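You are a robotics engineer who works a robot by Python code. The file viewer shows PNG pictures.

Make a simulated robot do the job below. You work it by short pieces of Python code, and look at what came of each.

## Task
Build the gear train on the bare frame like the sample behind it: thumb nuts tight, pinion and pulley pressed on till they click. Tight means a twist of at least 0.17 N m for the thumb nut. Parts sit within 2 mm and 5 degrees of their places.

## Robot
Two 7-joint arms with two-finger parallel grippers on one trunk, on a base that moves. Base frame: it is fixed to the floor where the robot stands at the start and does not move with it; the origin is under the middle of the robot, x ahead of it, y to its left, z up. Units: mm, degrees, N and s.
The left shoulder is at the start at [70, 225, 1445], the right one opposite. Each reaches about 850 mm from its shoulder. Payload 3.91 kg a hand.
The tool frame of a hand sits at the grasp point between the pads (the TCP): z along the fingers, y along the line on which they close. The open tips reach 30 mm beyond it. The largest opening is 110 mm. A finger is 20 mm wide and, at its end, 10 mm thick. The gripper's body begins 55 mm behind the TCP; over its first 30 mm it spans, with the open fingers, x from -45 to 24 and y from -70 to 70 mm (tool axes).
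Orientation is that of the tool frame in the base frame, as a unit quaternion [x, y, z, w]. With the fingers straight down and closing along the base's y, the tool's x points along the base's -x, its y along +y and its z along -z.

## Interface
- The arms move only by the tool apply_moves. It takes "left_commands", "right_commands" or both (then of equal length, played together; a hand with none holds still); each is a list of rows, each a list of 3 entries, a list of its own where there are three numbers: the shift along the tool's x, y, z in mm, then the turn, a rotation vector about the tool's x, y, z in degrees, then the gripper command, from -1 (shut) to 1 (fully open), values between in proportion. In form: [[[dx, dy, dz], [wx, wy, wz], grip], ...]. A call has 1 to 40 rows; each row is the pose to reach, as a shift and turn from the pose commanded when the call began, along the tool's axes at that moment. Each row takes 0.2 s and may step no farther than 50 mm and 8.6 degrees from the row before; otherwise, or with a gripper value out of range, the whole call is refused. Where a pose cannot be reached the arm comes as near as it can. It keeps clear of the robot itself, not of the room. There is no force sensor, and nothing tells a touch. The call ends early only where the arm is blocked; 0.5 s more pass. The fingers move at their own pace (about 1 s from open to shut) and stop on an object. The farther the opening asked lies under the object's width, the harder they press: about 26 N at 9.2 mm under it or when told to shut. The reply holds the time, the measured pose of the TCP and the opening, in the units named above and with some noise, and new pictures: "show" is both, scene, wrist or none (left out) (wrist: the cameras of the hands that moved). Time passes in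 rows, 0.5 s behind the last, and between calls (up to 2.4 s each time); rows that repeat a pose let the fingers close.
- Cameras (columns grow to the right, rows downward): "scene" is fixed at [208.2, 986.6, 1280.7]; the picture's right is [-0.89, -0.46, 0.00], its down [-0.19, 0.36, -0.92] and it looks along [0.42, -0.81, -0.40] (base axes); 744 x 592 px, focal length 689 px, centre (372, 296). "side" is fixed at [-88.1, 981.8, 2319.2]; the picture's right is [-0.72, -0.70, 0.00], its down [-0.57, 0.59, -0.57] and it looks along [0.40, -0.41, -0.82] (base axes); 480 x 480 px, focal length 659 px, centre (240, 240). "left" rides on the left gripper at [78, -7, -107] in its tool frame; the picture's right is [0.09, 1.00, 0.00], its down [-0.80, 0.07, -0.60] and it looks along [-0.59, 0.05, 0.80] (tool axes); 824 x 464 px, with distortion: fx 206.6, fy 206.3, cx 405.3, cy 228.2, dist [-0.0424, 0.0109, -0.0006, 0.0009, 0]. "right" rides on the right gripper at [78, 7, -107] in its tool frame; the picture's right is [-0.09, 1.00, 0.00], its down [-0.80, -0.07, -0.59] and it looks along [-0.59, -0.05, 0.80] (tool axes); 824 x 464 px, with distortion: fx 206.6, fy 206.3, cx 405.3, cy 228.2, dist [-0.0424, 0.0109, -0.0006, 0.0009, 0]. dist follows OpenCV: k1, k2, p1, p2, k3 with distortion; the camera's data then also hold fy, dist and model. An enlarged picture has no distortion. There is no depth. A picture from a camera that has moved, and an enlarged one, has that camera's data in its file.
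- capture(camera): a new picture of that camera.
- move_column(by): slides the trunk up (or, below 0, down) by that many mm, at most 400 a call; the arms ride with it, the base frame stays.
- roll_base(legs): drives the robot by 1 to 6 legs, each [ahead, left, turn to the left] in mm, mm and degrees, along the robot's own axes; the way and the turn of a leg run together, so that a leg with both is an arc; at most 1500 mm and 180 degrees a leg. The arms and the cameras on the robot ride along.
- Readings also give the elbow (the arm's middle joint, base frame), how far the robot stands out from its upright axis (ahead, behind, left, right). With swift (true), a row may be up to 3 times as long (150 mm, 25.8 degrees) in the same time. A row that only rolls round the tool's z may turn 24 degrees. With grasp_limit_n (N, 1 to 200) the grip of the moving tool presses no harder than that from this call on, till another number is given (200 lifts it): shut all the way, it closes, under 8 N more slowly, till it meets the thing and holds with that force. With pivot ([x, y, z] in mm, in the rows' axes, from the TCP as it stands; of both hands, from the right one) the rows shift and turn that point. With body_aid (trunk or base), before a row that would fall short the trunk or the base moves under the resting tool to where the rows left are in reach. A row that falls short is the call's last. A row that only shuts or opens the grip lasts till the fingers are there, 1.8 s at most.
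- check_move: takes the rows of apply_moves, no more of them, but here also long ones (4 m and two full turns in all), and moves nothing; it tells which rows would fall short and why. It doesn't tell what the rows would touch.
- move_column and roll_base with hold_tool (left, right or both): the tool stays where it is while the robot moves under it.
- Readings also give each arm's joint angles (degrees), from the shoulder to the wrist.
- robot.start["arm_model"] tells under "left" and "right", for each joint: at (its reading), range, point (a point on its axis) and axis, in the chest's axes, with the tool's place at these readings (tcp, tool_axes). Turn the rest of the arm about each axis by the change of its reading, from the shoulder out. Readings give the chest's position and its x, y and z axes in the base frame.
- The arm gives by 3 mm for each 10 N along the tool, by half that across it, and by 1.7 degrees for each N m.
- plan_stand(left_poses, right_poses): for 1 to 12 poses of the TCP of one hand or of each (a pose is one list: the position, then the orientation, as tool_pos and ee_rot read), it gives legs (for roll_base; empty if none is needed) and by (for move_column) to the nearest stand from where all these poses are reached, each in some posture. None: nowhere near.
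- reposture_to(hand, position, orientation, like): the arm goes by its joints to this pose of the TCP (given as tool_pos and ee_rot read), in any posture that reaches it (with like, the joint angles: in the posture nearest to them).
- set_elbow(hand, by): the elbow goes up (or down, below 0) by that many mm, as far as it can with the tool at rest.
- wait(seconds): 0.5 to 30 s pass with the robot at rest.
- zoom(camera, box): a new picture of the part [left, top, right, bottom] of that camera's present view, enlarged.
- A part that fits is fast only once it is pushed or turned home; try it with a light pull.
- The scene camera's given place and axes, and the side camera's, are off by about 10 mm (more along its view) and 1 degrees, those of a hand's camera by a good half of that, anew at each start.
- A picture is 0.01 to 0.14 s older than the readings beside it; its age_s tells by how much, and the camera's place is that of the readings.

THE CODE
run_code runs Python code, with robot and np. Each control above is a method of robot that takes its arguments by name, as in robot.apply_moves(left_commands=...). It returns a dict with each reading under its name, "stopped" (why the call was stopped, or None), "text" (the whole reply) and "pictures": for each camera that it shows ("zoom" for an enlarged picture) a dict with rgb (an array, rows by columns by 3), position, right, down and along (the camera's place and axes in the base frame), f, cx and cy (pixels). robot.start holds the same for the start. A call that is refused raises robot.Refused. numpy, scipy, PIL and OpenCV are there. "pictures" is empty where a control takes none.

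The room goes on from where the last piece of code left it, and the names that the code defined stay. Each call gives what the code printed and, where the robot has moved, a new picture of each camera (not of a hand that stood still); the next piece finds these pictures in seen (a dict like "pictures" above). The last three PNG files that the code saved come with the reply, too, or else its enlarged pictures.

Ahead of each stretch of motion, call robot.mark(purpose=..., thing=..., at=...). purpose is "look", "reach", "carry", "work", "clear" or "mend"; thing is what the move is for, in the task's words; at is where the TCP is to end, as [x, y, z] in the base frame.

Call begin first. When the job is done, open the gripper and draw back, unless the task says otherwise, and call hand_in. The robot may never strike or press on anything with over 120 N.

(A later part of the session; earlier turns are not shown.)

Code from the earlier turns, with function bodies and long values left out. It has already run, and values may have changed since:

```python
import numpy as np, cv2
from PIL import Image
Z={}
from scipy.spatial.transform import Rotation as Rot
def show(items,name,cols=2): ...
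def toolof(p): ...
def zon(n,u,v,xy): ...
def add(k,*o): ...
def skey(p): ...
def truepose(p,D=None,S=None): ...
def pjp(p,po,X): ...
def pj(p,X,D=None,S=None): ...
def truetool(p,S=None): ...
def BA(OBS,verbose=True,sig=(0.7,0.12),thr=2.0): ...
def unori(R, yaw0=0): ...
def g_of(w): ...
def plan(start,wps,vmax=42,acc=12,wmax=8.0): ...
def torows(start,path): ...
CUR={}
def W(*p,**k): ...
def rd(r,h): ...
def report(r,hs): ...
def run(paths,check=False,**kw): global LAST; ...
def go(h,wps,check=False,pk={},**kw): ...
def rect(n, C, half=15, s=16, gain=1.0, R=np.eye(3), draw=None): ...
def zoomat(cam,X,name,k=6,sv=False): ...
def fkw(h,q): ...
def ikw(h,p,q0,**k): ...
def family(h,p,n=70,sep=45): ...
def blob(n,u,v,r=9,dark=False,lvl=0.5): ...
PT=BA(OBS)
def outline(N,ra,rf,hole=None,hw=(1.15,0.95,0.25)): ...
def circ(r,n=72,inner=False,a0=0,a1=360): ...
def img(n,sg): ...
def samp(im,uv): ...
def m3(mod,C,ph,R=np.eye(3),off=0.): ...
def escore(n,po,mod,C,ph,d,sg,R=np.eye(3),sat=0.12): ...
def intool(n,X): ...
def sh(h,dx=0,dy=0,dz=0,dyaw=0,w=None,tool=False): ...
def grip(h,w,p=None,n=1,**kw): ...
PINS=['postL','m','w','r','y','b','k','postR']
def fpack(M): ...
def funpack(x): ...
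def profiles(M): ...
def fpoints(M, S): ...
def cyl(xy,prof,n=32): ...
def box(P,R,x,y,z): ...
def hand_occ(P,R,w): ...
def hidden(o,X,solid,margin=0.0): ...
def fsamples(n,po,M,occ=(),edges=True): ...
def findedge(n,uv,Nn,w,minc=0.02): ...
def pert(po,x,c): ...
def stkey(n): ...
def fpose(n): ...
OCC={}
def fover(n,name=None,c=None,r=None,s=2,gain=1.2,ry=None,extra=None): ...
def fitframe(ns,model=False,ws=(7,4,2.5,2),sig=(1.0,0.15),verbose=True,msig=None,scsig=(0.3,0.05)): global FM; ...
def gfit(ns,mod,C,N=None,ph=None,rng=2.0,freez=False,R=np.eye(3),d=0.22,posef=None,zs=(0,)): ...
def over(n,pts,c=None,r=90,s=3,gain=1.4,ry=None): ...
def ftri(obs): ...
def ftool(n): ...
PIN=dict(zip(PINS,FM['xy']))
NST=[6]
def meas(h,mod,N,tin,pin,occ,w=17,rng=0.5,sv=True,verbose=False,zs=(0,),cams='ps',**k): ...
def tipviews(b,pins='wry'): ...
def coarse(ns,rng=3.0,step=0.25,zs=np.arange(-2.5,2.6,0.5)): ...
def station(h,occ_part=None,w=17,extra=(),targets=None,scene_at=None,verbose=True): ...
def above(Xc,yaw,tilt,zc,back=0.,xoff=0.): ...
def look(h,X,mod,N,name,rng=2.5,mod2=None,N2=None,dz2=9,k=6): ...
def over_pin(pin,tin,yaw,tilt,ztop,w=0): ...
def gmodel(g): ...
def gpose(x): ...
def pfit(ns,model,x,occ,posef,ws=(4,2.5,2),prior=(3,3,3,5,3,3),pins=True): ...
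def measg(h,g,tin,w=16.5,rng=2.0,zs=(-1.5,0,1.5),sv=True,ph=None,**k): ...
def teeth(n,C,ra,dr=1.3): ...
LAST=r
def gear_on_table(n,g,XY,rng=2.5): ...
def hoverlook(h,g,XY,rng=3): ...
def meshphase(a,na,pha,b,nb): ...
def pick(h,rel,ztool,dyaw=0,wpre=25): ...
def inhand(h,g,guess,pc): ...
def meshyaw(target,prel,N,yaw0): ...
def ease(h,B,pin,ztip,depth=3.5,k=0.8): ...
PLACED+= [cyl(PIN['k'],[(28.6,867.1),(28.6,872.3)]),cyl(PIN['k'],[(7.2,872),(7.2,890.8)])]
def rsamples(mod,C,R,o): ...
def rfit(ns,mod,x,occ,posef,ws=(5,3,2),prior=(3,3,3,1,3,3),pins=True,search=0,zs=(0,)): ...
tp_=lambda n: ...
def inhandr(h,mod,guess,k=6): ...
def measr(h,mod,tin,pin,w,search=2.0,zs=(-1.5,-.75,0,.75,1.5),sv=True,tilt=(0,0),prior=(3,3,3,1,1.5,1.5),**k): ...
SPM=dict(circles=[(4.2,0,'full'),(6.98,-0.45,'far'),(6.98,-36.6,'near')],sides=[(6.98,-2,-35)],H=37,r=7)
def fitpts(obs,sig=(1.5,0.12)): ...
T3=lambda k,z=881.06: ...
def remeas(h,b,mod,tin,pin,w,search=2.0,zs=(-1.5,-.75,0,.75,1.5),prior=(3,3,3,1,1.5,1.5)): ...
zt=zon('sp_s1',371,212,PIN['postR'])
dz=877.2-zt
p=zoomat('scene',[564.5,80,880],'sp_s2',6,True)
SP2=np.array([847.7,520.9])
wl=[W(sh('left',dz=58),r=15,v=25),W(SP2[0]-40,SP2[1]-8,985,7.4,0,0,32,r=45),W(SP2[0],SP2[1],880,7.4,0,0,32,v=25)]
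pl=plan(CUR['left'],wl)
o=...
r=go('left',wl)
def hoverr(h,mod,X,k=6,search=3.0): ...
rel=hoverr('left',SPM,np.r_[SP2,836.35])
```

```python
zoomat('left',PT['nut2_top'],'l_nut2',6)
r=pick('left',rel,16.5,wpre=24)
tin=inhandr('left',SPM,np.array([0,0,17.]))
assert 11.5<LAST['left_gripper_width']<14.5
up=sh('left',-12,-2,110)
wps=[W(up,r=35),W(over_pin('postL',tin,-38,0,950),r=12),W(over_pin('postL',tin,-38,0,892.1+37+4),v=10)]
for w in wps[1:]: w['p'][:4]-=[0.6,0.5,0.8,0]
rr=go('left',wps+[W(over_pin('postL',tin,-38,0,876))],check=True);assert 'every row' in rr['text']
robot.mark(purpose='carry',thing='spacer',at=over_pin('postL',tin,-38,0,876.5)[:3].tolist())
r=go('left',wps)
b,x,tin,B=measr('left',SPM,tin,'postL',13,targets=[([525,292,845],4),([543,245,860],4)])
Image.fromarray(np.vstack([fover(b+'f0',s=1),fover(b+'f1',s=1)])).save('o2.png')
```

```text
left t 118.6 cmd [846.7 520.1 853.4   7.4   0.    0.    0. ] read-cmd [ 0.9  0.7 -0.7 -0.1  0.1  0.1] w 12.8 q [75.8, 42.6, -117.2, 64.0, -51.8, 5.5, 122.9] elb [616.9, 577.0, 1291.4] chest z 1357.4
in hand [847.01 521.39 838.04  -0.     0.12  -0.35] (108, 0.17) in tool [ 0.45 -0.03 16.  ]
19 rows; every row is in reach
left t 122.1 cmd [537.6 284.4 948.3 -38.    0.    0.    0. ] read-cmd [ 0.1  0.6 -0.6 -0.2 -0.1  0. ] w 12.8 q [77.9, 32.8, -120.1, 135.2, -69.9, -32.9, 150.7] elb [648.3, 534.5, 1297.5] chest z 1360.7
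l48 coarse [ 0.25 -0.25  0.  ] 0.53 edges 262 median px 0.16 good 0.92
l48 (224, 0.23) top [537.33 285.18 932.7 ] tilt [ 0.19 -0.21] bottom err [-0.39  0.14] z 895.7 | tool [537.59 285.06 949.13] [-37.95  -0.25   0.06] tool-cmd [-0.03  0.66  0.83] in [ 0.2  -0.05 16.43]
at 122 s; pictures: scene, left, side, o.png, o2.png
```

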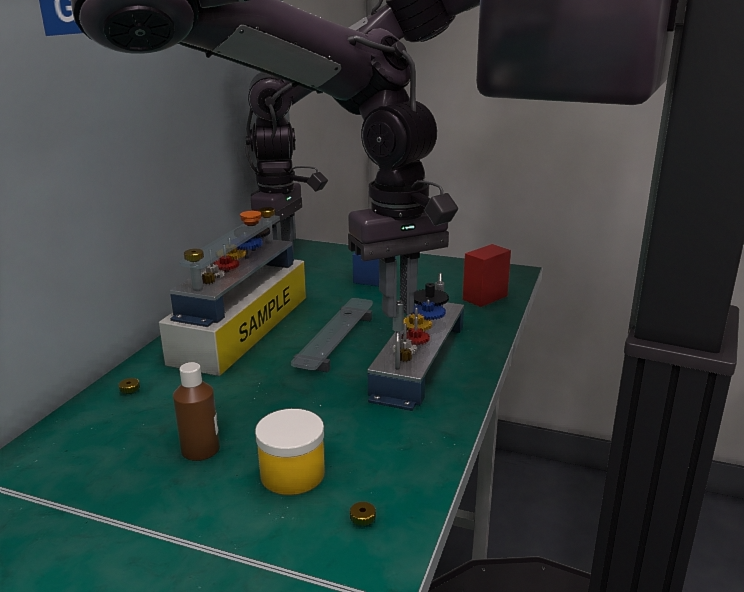

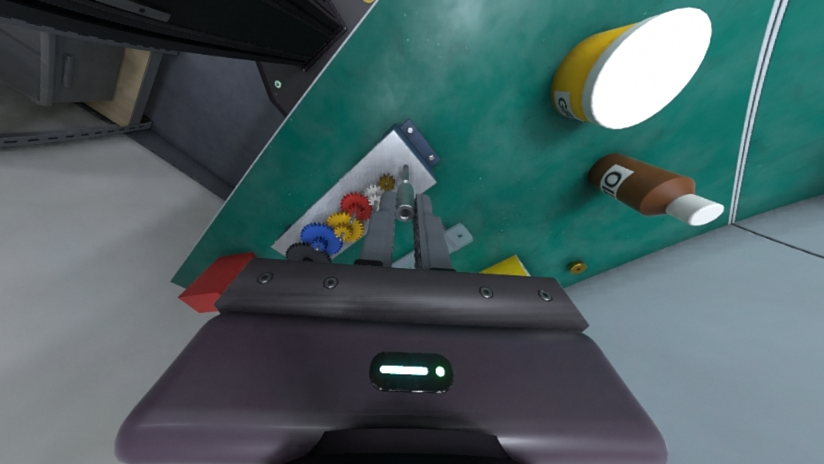

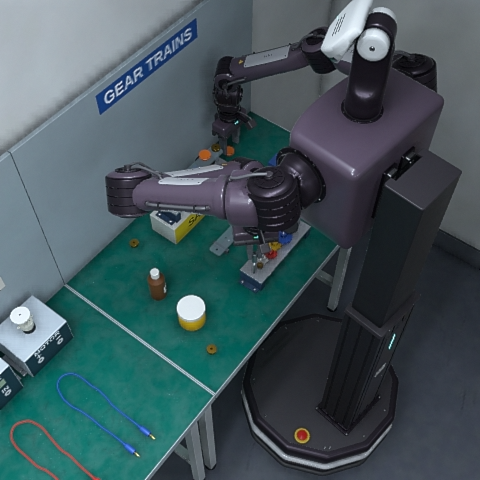

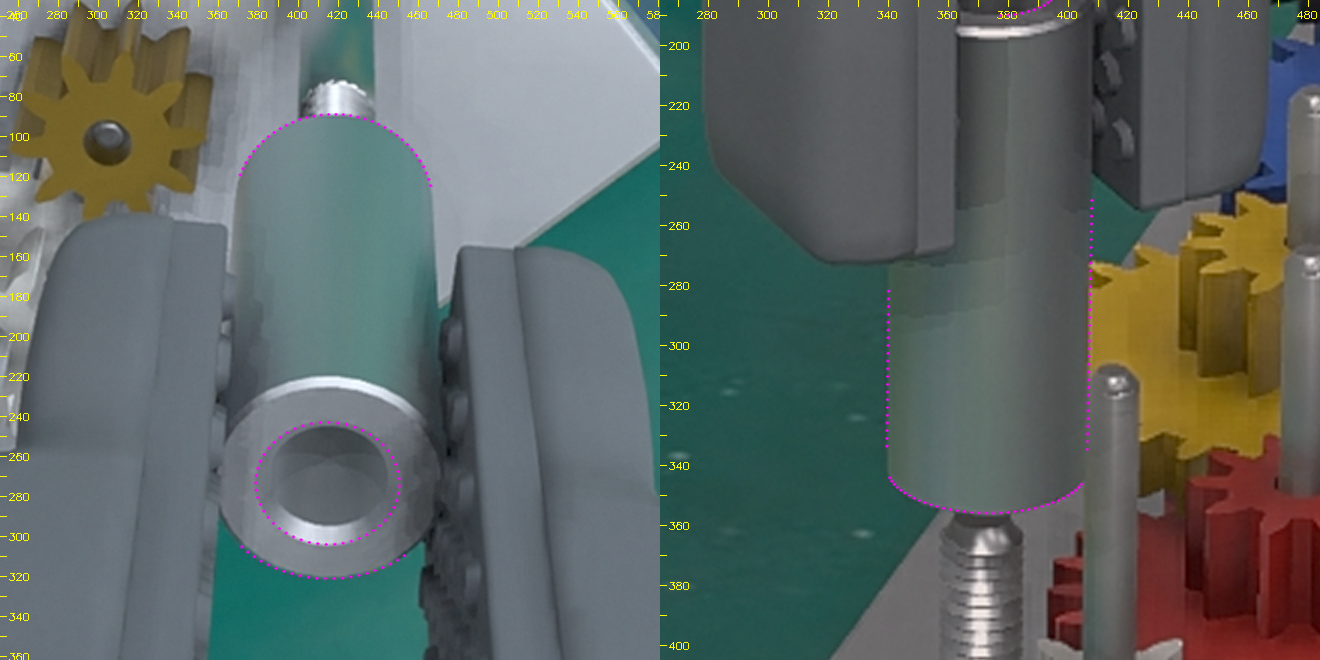

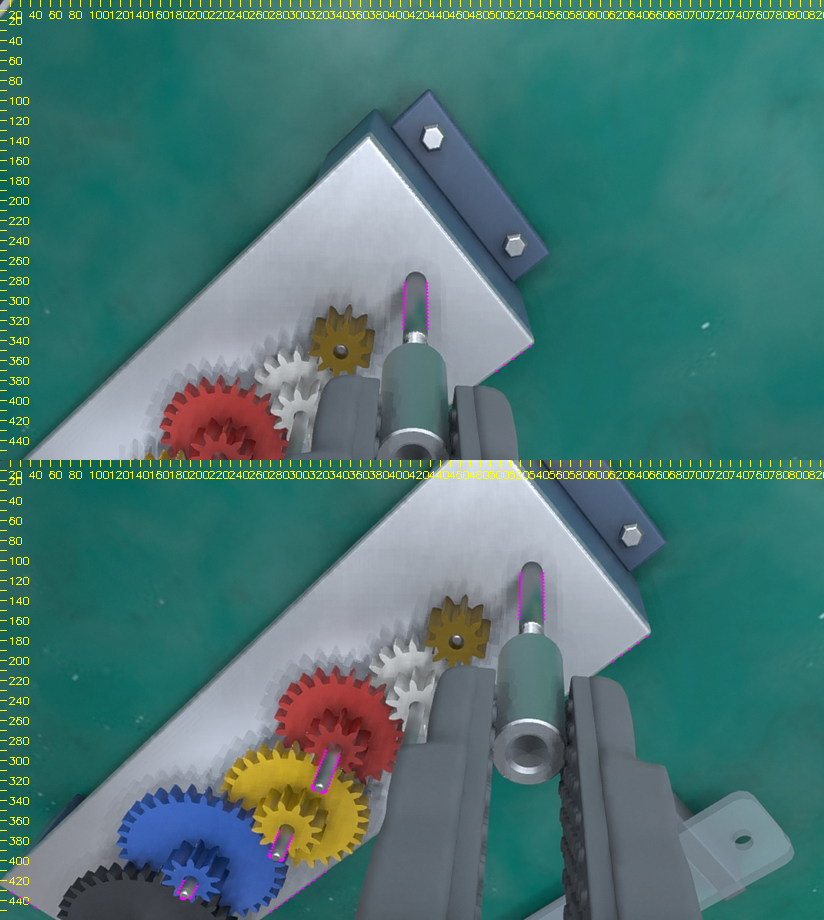

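```python
dz=840.2-B[2]
r=go('left',[W(sh('left',0.3,-0.1,-9),v=3,r=2),W(sh('left',0.3,-0.1,dz+8),v=9,r=2),W(sh('left',0.3,-0.1,dz),v=4)])
assert abs(rd(r,'left')[2]-CUR['left'][2])<4
robot.mark(purpose='clear',thing='spacer',at=sh('left',dz=50)[:3].tolist())
r=grip('left',26)
PLACED.append(cyl(PIN['postL'],[(7.3,839),(7.3,876.3)]))
p=zoomat('scene',[541,270,868],'sp_s3',6,True);print(pjp(p,fpose('sp_s3'),np.r_[PIN['postL'],876.2]))
u=(PIN['postL']-PIN['postR']);Lp=np.linalg.norm(u);u/=Lp;v=np.array([u[1],-u[0]]);FA=np.degrees(np.arctan2(u[1],u[0]));FMID=(PIN['postL']+PIN['postR'])/2
HOLES={k:np.array([(PIN[k]-FMID)@u,-(PIN[k]-FMID)@v]) for k in PINS if k!='m'};print(FA,Lp,{k:a.round(2) for k,a in HOLES.items()})
cu=PT['covL'][:2]-PT['covR'][:2];CA=np.degrees(np.arctan2(cu[1],cu[0]));CM=(PT['covL']+PT['covR'])/2;print(CA,CM,np.linalg.norm(cu))
Rc_=Rot.from_euler('z',CA,degrees=True).as_matrix()
ims=[rect('r1_cov',CM+Rc_@[s_,0,0.2],30,8,1.2,Rc_) for s_ in (-95,-45,20,95)]
show(ims,'o.png',2)
```

```text
left t 124.8 cmd [537.9 284.3 892.8 -38.    0.    0.    0. ] read-cmd [ 0.4  1.1 -0.3 -0.1 -0.2  0.1] w 12.8 q [71.5, 32.6, -124.5, 125.9, -60.2, -37.9, 139.4] elb [640.0, 536.3, 1267.9] chest z 1361.1
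left t 125.7 cmd [537.9 284.3 892.8 -38.    0.    0.   26. ] read-cmd [ 2.7  0.7 -0.4 -0.1 -0.2  0.2] w 25.7 q [71.5, 32.7, -124.5, 125.7, -60.0, -37.7, 139.1] elb [640.3, 537.5, 1269.2] chest z 1361.1
[352.88385414 293.01481575]
97.40419774486271 206.72004519452585 {'postL': array([103.36,  -0.  ]), 'w': array([57.01, -4.95]), 'r': array([32.82,  2.93]), 'y': array([ 5.47, -4.92]), 'b': array([-26.52,   3.06]), 'k': array([-60.2 ,  -4.11]), 'postR': array([-103.36,    0.  ])}
97.34730421747257 [686.11885857 190.00049972 819.91713987] 206.5957000996546
at 126 s; pictures: scene, left, side, sp_s3.png, o.png
```

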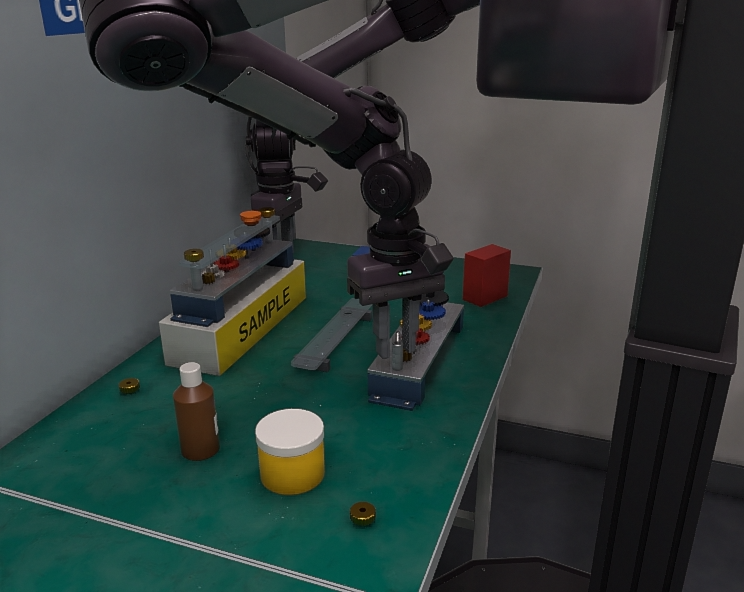

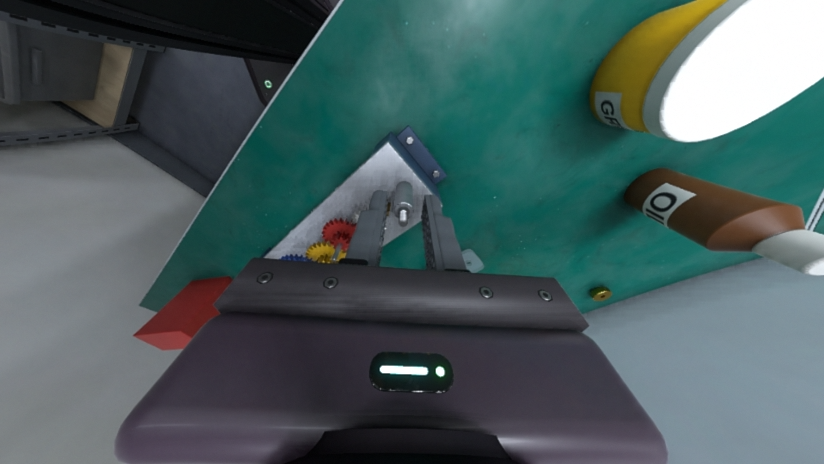

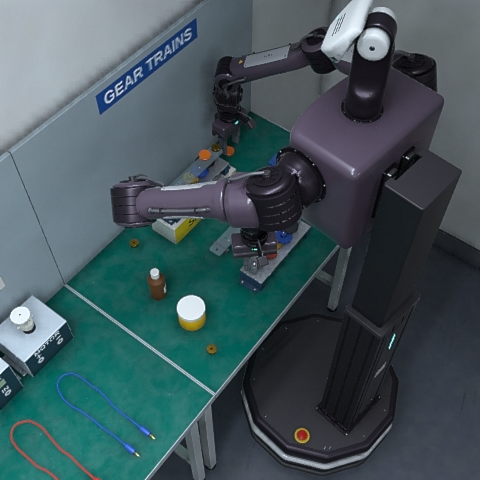

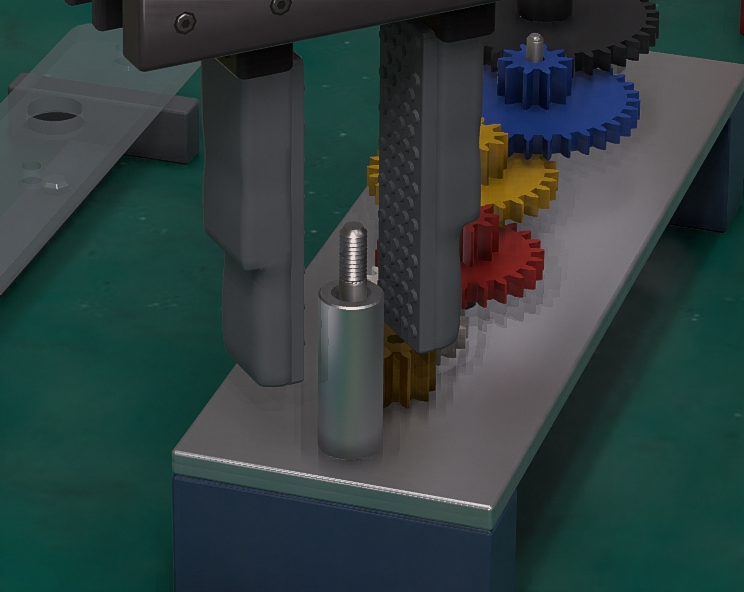

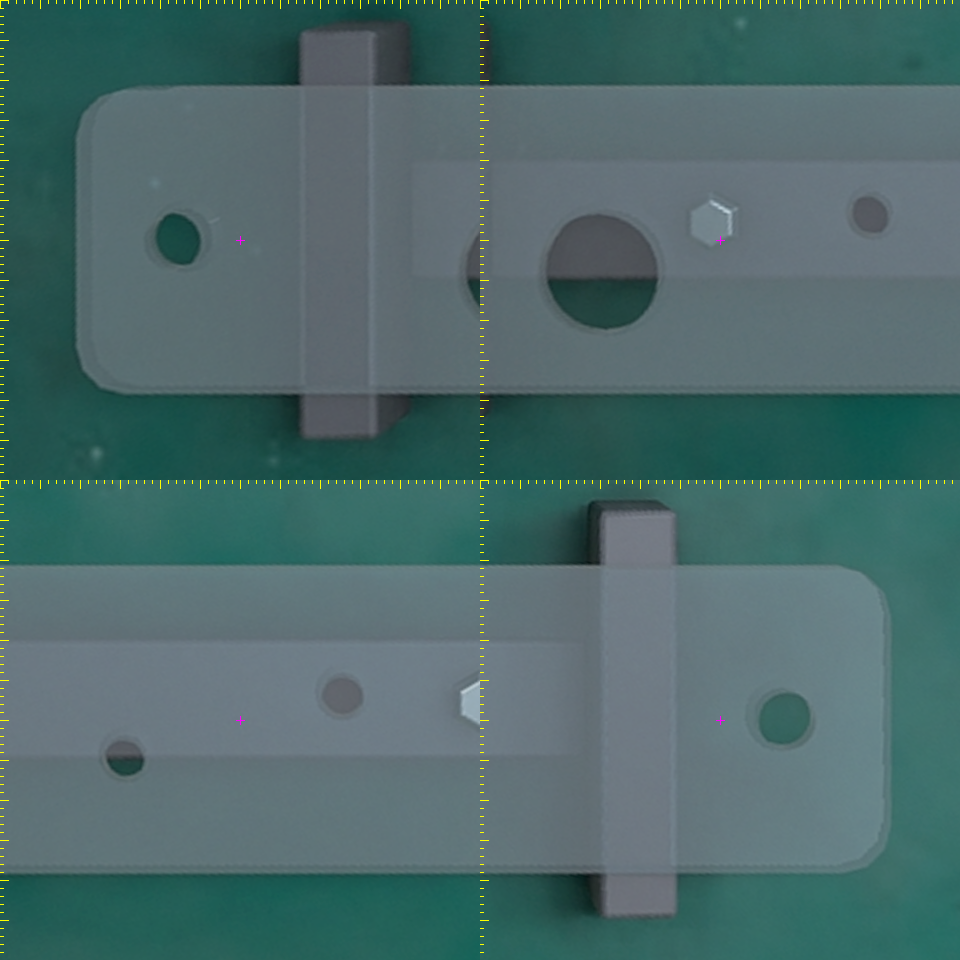

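```python
wl=[W(sh('left',dz=50),r=15,v=25),W(CM[0],CM[1],935,CA-180,0,0,58,r=40),W(CM[0],CM[1],862,CA-180,0,0,58,v=25)]
rr=go('left',wl+[W(CM[0],CM[1],841,CA-180,0,0,58)],check=True);assert 'every row' in rr['text']
robot.mark(purpose='reach',thing='cover',at=[CM[0],CM[1],841])
r=go('left',wl)
HR={'postL':3.5,'postR':3.5,'w':2.5,'r':2.5,'y':2.5,'b':2.5,'k':7.5}
def csamples(C,R,o):
    P=[];T=[];d=R.T@(o-C)
    for s in (1,-1):
        for xx in np.arange(-107,107.1,1.5):
            P.append([xx,s*19,0]);T.append([1,0,0])
            if s*d[1]>25: P.append([xx,s*19,-5]);T.append([1,0,0])
        for yy in np.arange(-11,11.1,0.8):
            P.append([s*115.8,yy,-5 if s*d[0]>116 else 0]);T.append([0,1,0])
    for k,c in HOLES.items():
        for a in np.linspace(0,2*np.pi,int(HR[k]*12),endpoint=False): P.append([c[0]+HR[k]*np.cos(a),c[1]+HR[k]*np.sin(a),0]);T.append([-np.sin(a),np.cos(a),0])
    return np.array(P),np.array(T,float)
_rs=rsamples
def rsamples(mod,C,R,o): return csamples(C,R,o) if mod.get('cover') else _rs(mod,C,R,o)
COV=dict(cover=True,H=5,r=19)
def covzoom(h,C,ang,tag):
    NST[0]+=1;b=f'{h[0]}{NST[0]}';Rz=Rot.from_euler('z',ang,degrees=True).as_matrix();ns=[]
    for i,(s_,k) in enumerate([(5,5),(48,4.5),(100,4.5)]): zoomat(h,C+Rz@[s_,0,0],b+'c%d'%i,k);ns.append(b+'c%d'%i)
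    return b,ns
b,ns=covzoom('left',CM+[0,0,.3],CA,'c');P,R=toolof(Z[ns[0]])
x,vis,st=rfit(ns,COV,np.r_[CM+[0,0,.3],CA,0,0],hand_occ(P,R,58),tp_,prior=(3,3,1,1,.3,.3),pins=False,search=3,zs=(-1,0,1));print(x.round(2),st,'rel',(x[:3]-P).round(2),P.round(1),unori(R,-80).round(2))
show([over(n,[vis[n]],c=(412,230),r=260,ry=230,s=1) for n in ns],'o.png',3)
```

```text
13 rows; every row is in reach
left t 128.8 cmd [686.1 190.  862.  -82.7   0.    0.   58. ] read-cmd [ 1.1 -0.6 -0.3  0.   0.2  0. ] w 57.4 q [76.1, 12.0, -120.8, 93.4, -56.7, -15.5, 87.4] elb [680.7, 436.1, 1281.6] chest z 1361.1
[686.34 187.48 820.39  97.24  -0.12  -0.11] (429, 0.17) rel [ -1.89  -1.16 -42.3 ] [688.2 188.6 862.7] [-82.64   0.08   0.17]
at 129 s; pictures: scene, left, side, o.png
```

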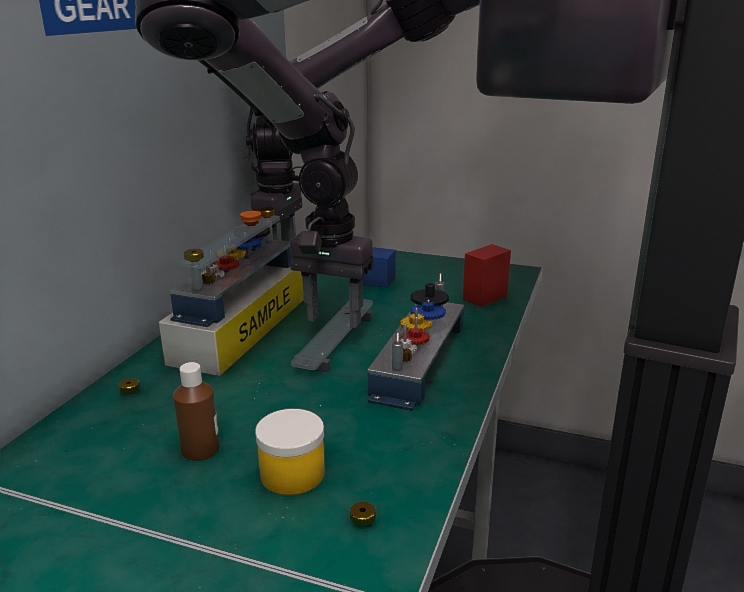

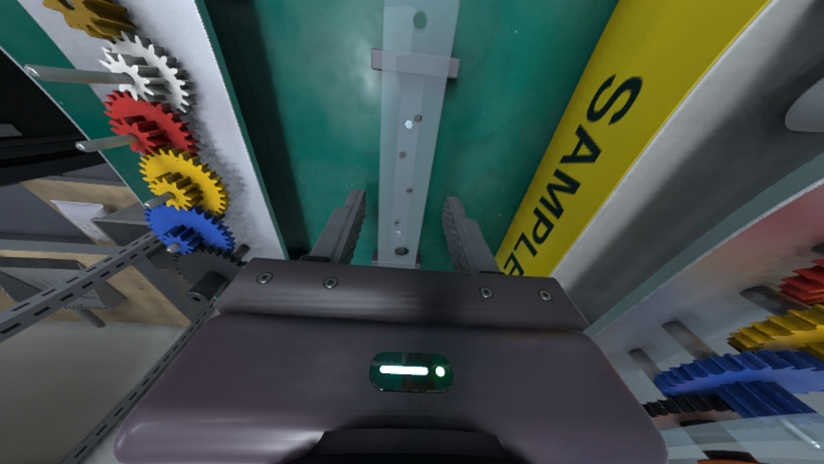

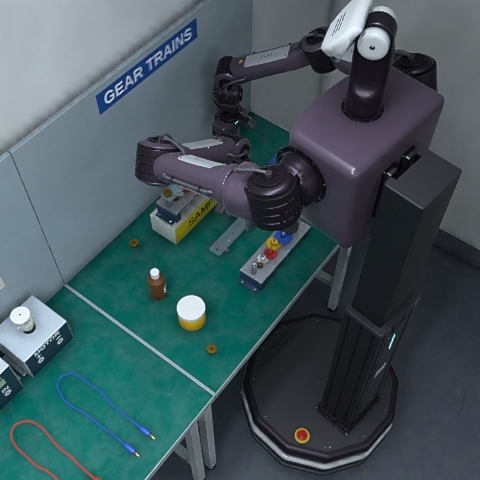

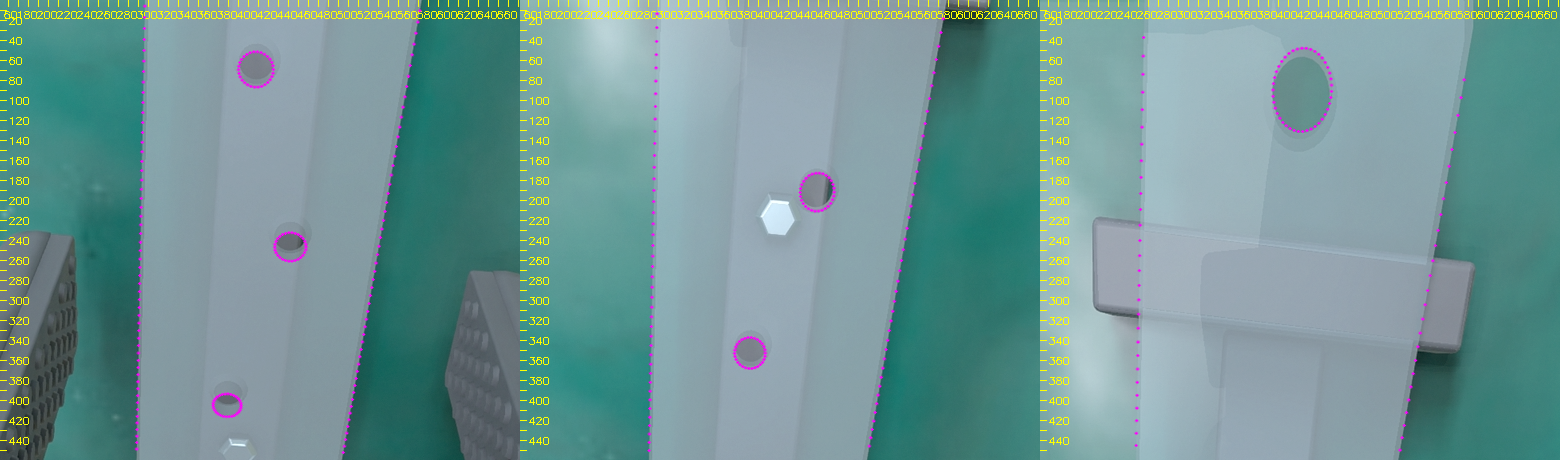

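```python
r=pick('left',x[:3]-P,20.5,dyaw=-0.1,wpre=48)
b,ns=covzoom('left',CM+[0,0,.3],CA,'c');P,R=toolof(Z[ns[0]]);yaw=unori(R,-80)[0]
x,vis,st=rfit(ns,COV,np.r_[P+R@[0,0,21],yaw+180,0,0],hand_occ(P,R,38),tp_,prior=(3,3,1,1,.5,.5),pins=False,search=3,zs=(-1,0,1));tin=R.T@(x[:3]-P);print(x.round(2),st,'in tool',tin.round(2),P.round(1),unori(R,-80).round(2))
prel=x[3]-yaw
show([over(n,[vis[n]],c=(412,230),r=200,ry=230,s=1) for n in ns],'o.png',3)
PIN['mid']=FMID;yw=FA-prel
wps=[W(sh('left',dz=98),r=25,v=25),W(over_pin('mid',tin,yw,0,916),r=10,v=25),W(over_pin('mid',tin,yw,0,900.5),v=8)]
for w in wps[1:]: w['p'][:4]-=[0.8,0.5,0.6,0]
rr=go('left',wps+[W(over_pin('mid',tin,yw,0,881))],check=True)
```

```text
left t 131.1 cmd [684.2 188.8 840.2 -82.8   0.    0.    0. ] read-cmd [ 0.6  0.5  0.1  0.  -0.2 -0.1] w 37.5 q [73.5, 10.5, -121.9, 89.8, -55.0, -16.4, 85.8] elb [679.5, 425.4, 1267.6] chest z 1361.1
[685.41 187.42 819.84  97.18  -0.18  -0.35] (352, 0.21) in tool [ 0.06  0.07 20.97] [685.4 187.3 840.8] [-82.68  -0.2    0.12]
14 rows; every row is in reach
at 131 s; pictures: scene, left, side, o.png
```

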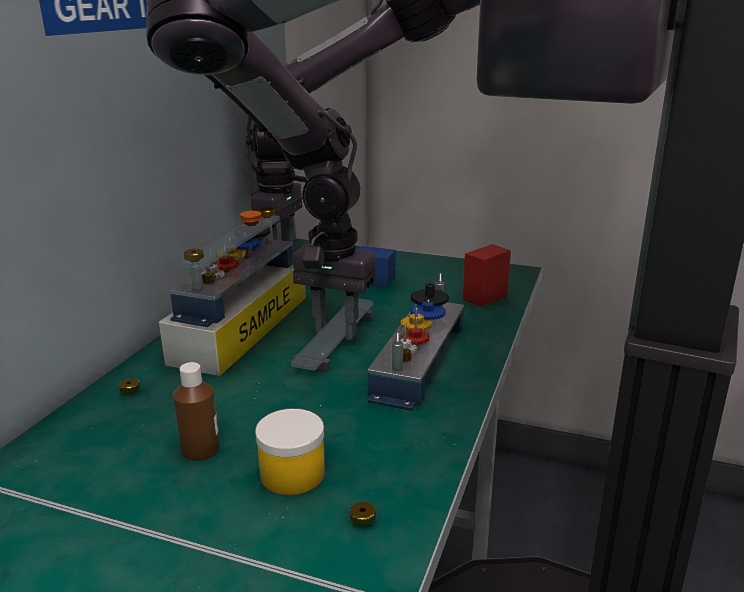

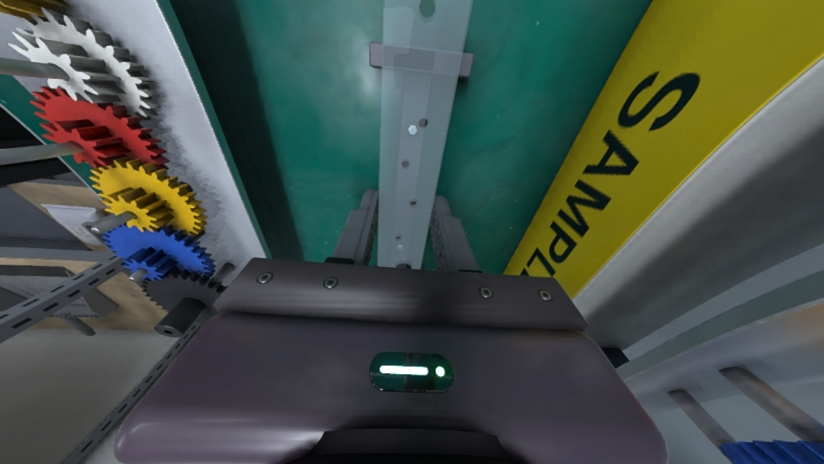

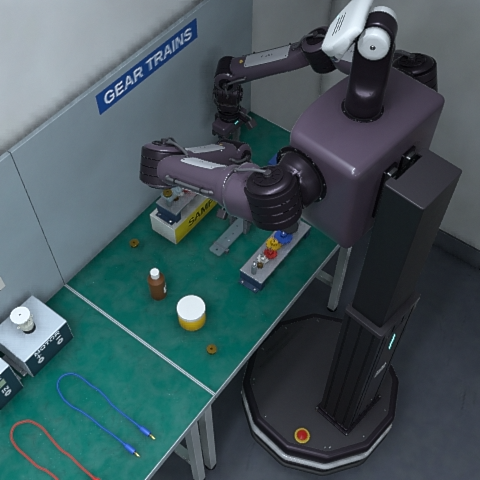

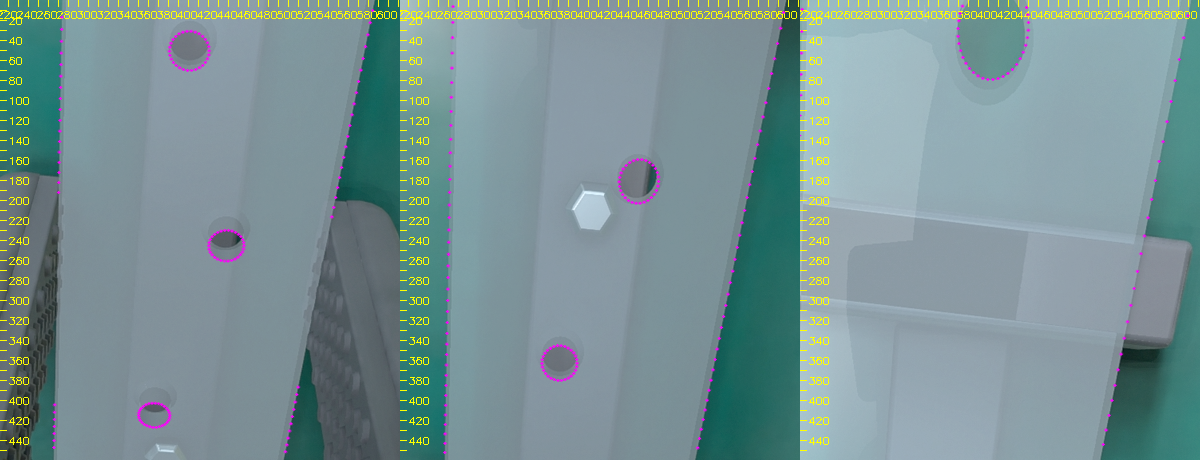

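```python
robot.mark(purpose='carry',thing='cover',at=over_pin('mid',tin,yw,0,881.2)[:3].tolist())
r=go('left',wps)
def meascov(h,tin,w=38,search=1.5,scene=True):
    Pc=CUR[h][:3]-[0,0,tin[2]];Rz=Rot.from_euler('z',FA,degrees=True).as_matrix()
    b=station(h,None,w,targets=[(Pc+Rz@[48,0,-5],4.5),(Pc+Rz@[100,0,-10],4.2)],scene_at=Pc+Rz@[85,0,-5])
    zoomat('scene',Pc+Rz@[-85,0,-5],b+'s2',6);P,R=ftool(b+'p');yaw=unori(R,CUR[h][3])[0]
    ns=[b+'p',b+'f0',b+'f1']+([b+'s',b+'s2'] if scene else [])
    x,vis,st=rfit(ns,COV,np.r_[P+R@tin,yaw+prel,0,0],hand_occ(P,R,w),fpose,prior=(2,2,1,.5,1,1),pins=False,search=search,zs=(-.5,0,.5));C,Rg=gpose(x)
    e={k:(C+Rg@np.r_[HOLES[k],-5]-np.r_[PIN[k],0]).round(2) for k in ['postL','y','postR']}
    print(b,st,x.round(2),e,'dyaw',round(x[3]-FA,2),'| tool-cmd',(P-CUR[h][:3]).round(2),unori(R,CUR[h][3]).round(2),'in',(R.T@(C-P)).round(2))
    show([over(n,[vis[n]],c=(412,230),r=200,ry=230,s=1) for n in ns[:3]],'o.png',3)
    if scene: show([over(b+'s',[vis[b+'s']],c=pjp(Z[b+'s'],fpose(b+'s'),np.r_[PIN['postL'],C[2]]),r=130,ry=100,s=3),over(b+'s2',[vis[b+'s2']],c=pjp(Z[b+'s2'],fpose(b+'s2'),np.r_[PIN['postR'],C[2]]),r=130,ry=100,s=3)],'o2.png',1)
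    return b,x,e
b,x,e=meascov('left',tin)
```

```text
left t 133.8 cmd [550.3 182.1 920.9 -82.5   0.    0.    0. ] read-cmd [-0.4  0.5  0.7 -0.1 -0.2 -0. ] w 37.5 q [76.5, 8.2, -119.0, 118.2, -68.6, -26.3, 115.5] elb [684.8, 411.7, 1284.2] chest z 1362.3
l51 coarse [0.25 1.25 2.  ] 0.31 edges 202 median px 0.16 good 0.9
l51 (1207, 0.22) [551.23 182.9  901.91  97.35   0.01   0.11] {'postL': array([  0.14,   0.25, 896.96]), 'y': array([  0.05,   0.24, 896.91]), 'postR': array([ -0.04,   0.23, 896.86])} dyaw -0.05 | tool-cmd [1.07 0.63 1.57] [-82.47  -0.39   0.12] in [ 0.07 -0.08 20.53]
at 134 s; pictures: scene, left, side, o.png, o2.png
```

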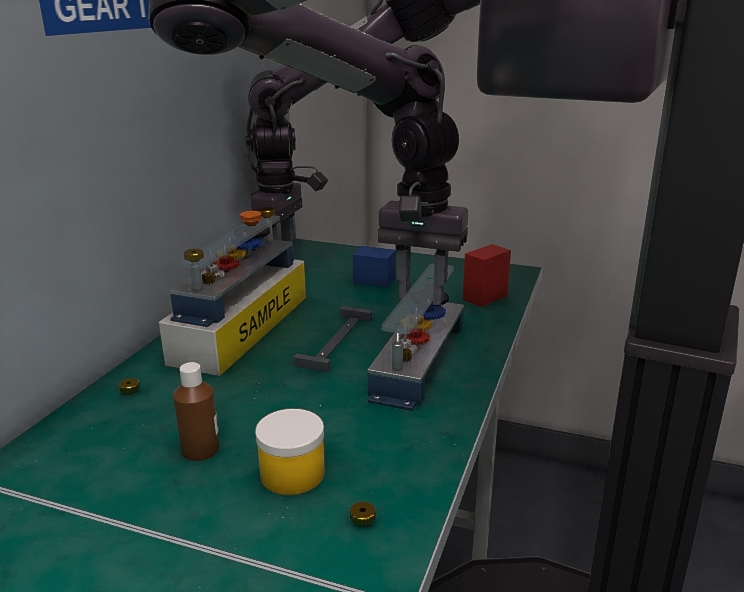

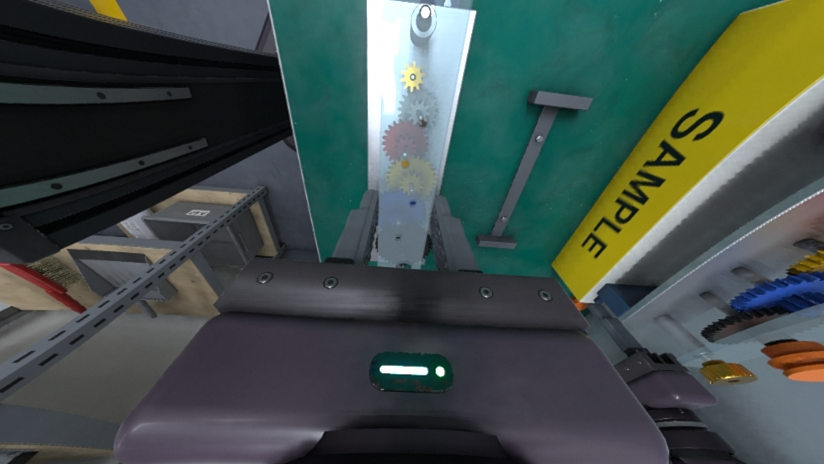

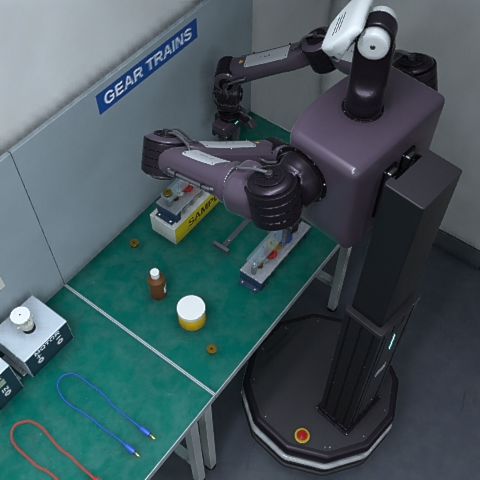

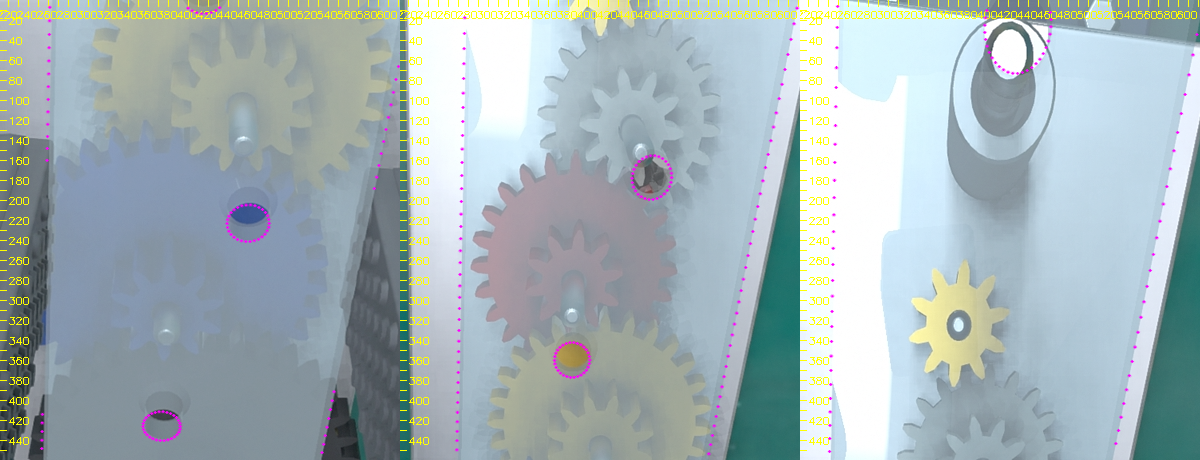

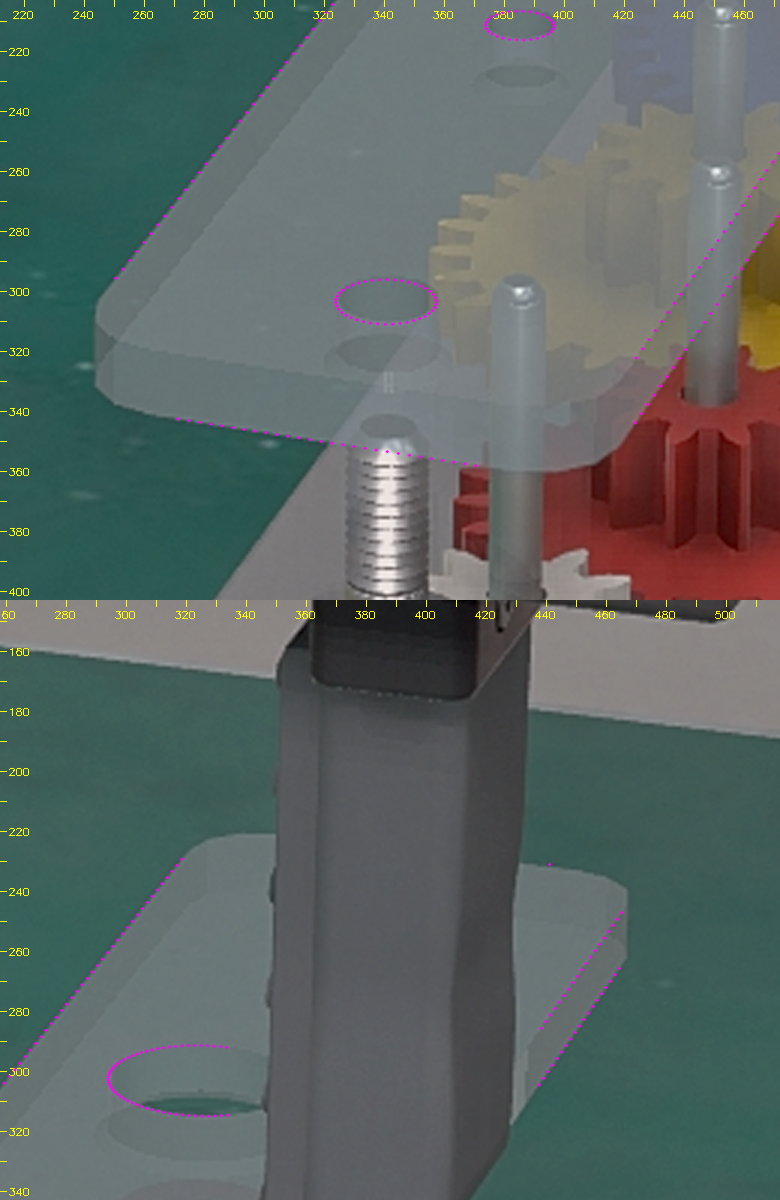

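```python
r=go('left',[W(sh('left',-0.05,-0.2,-3.5),v=3,r=0.5),W(sh('left',-0.05,-0.2,-10),v=2)])
b,x,e=meascov('left',tin)
```

```text
left t 135.2 cmd [550.3 181.9 910.9 -82.5   0.    0.    0. ] read-cmd [ 0.1 -0.5  0.3 -0.2 -0.1  0.1] w 37.5 q [76.1, 8.0, -120.6, 117.0, -66.5, -26.8, 114.0] elb [683.7, 412.3, 1281.8] chest z 1361.8
l52 coarse [1.25 0.5  0.  ] 0.35 edges 198 median px 0.2 good 0.89
l52 (1173, 0.2) [551.82 183.33 891.48  97.4   -0.07   0.05] {'postL': array([  0.65,   0.67, 886.36]), 'y': array([  0.65,   0.67, 886.47]), 'postR': array([  0.64,   0.67, 886.6 ])} dyaw -0.0 | tool-cmd [1.51 1.27 1.42] [-82.51  -0.24   0.13] in [ 0.08  0.12 20.81]
at 135 s; pictures: scene, left, side, o.png, o2.png
```

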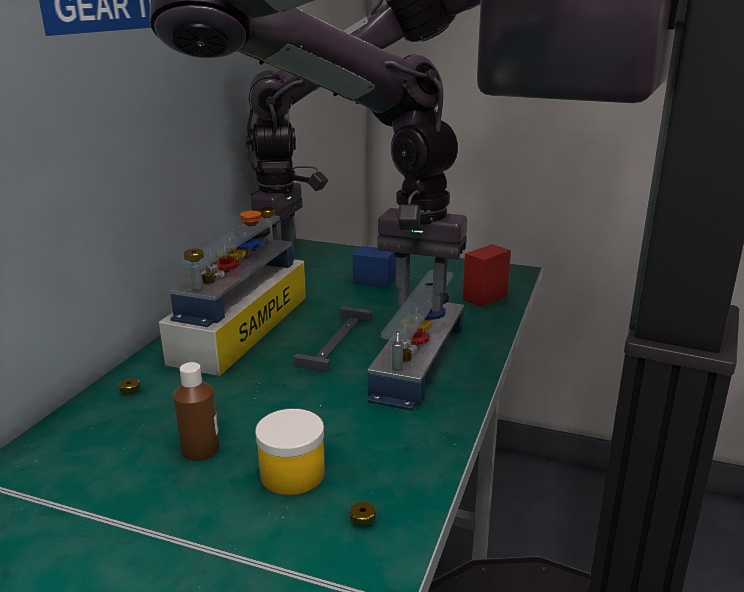

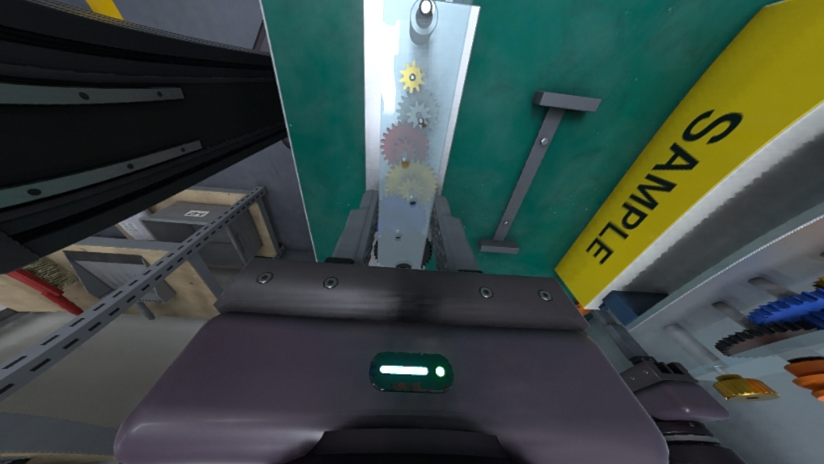

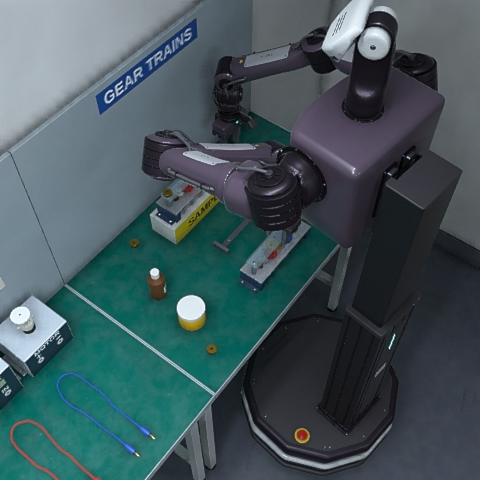

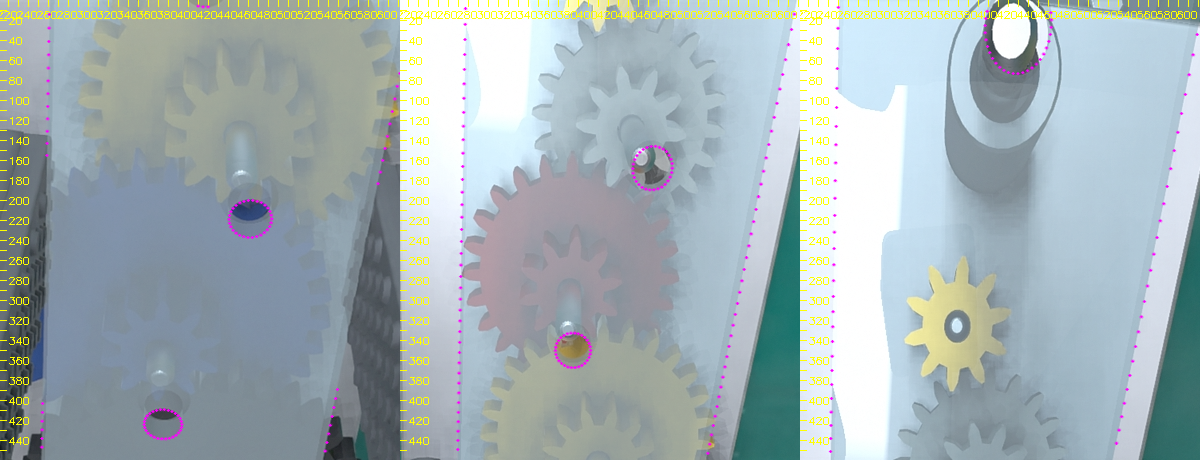

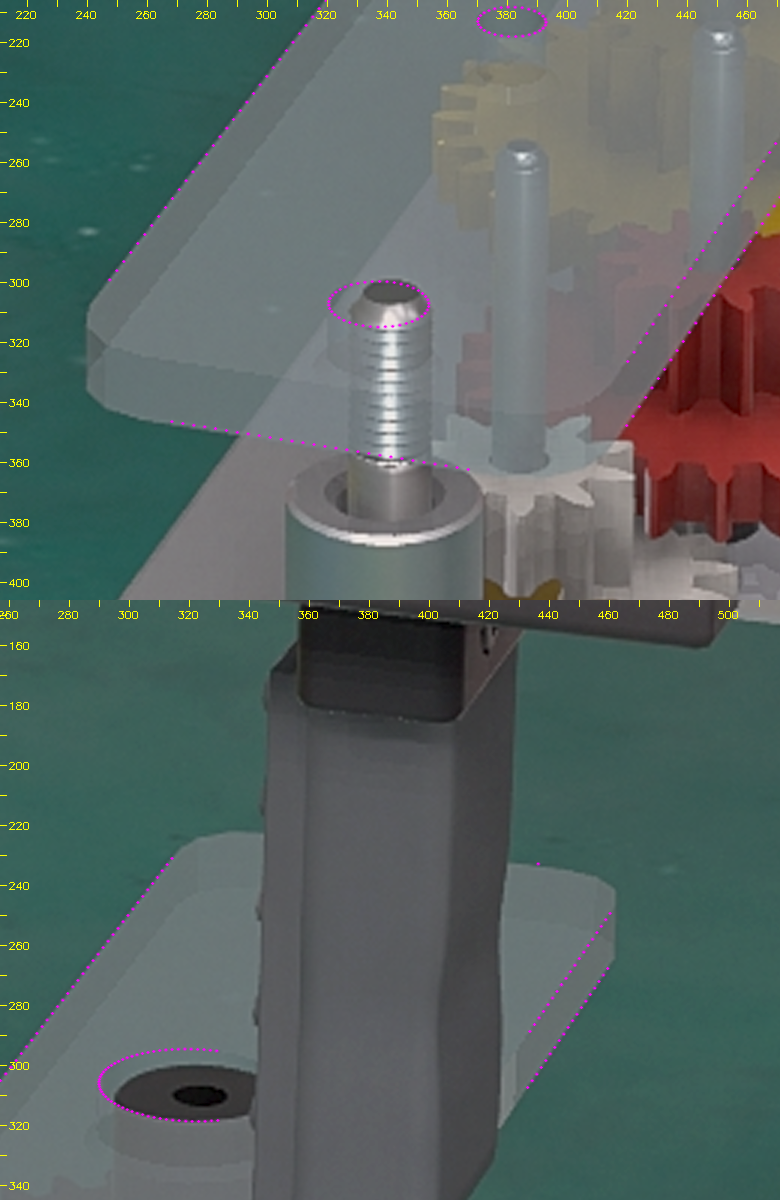

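```python
r=go('left',[W(sh('left',-0.6,-0.6,-3),v=2.5,r=0.5),W(sh('left',-0.6,-0.6,-10.4),v=2)])
b,x,e=meascov('left',tin)
```

```text
left t 136.4 cmd [549.7 181.3 900.5 -82.5   0.    0.    0. ] read-cmd [ 2.   1.6  1.8 -0.2 -0.2 -0. ] w 37.5 q [74.9, 7.8, -121.5, 115.4, -65.3, -27.7, 112.7] elb [683.8, 414.6, 1275.5] chest z 1361.8
l53 coarse [1.   1.25 0.  ] 0.42 edges 222 median px 0.17 good 0.86
l53 (1171, 0.21) [551.2  183.31 881.07  97.39  -0.05   0.05] {'postL': array([  0.05,   0.66, 875.99]), 'y': array([  0.03,   0.65, 876.06]), 'postR': array([  0.01,   0.65, 876.14])} dyaw -0.01 | tool-cmd [1.54 1.76 1.49] [-82.47  -0.33   0.13] in [ 0.15  0.08 20.9 ]
at 136 s; pictures: scene, left, side, o.png, o2.png
```

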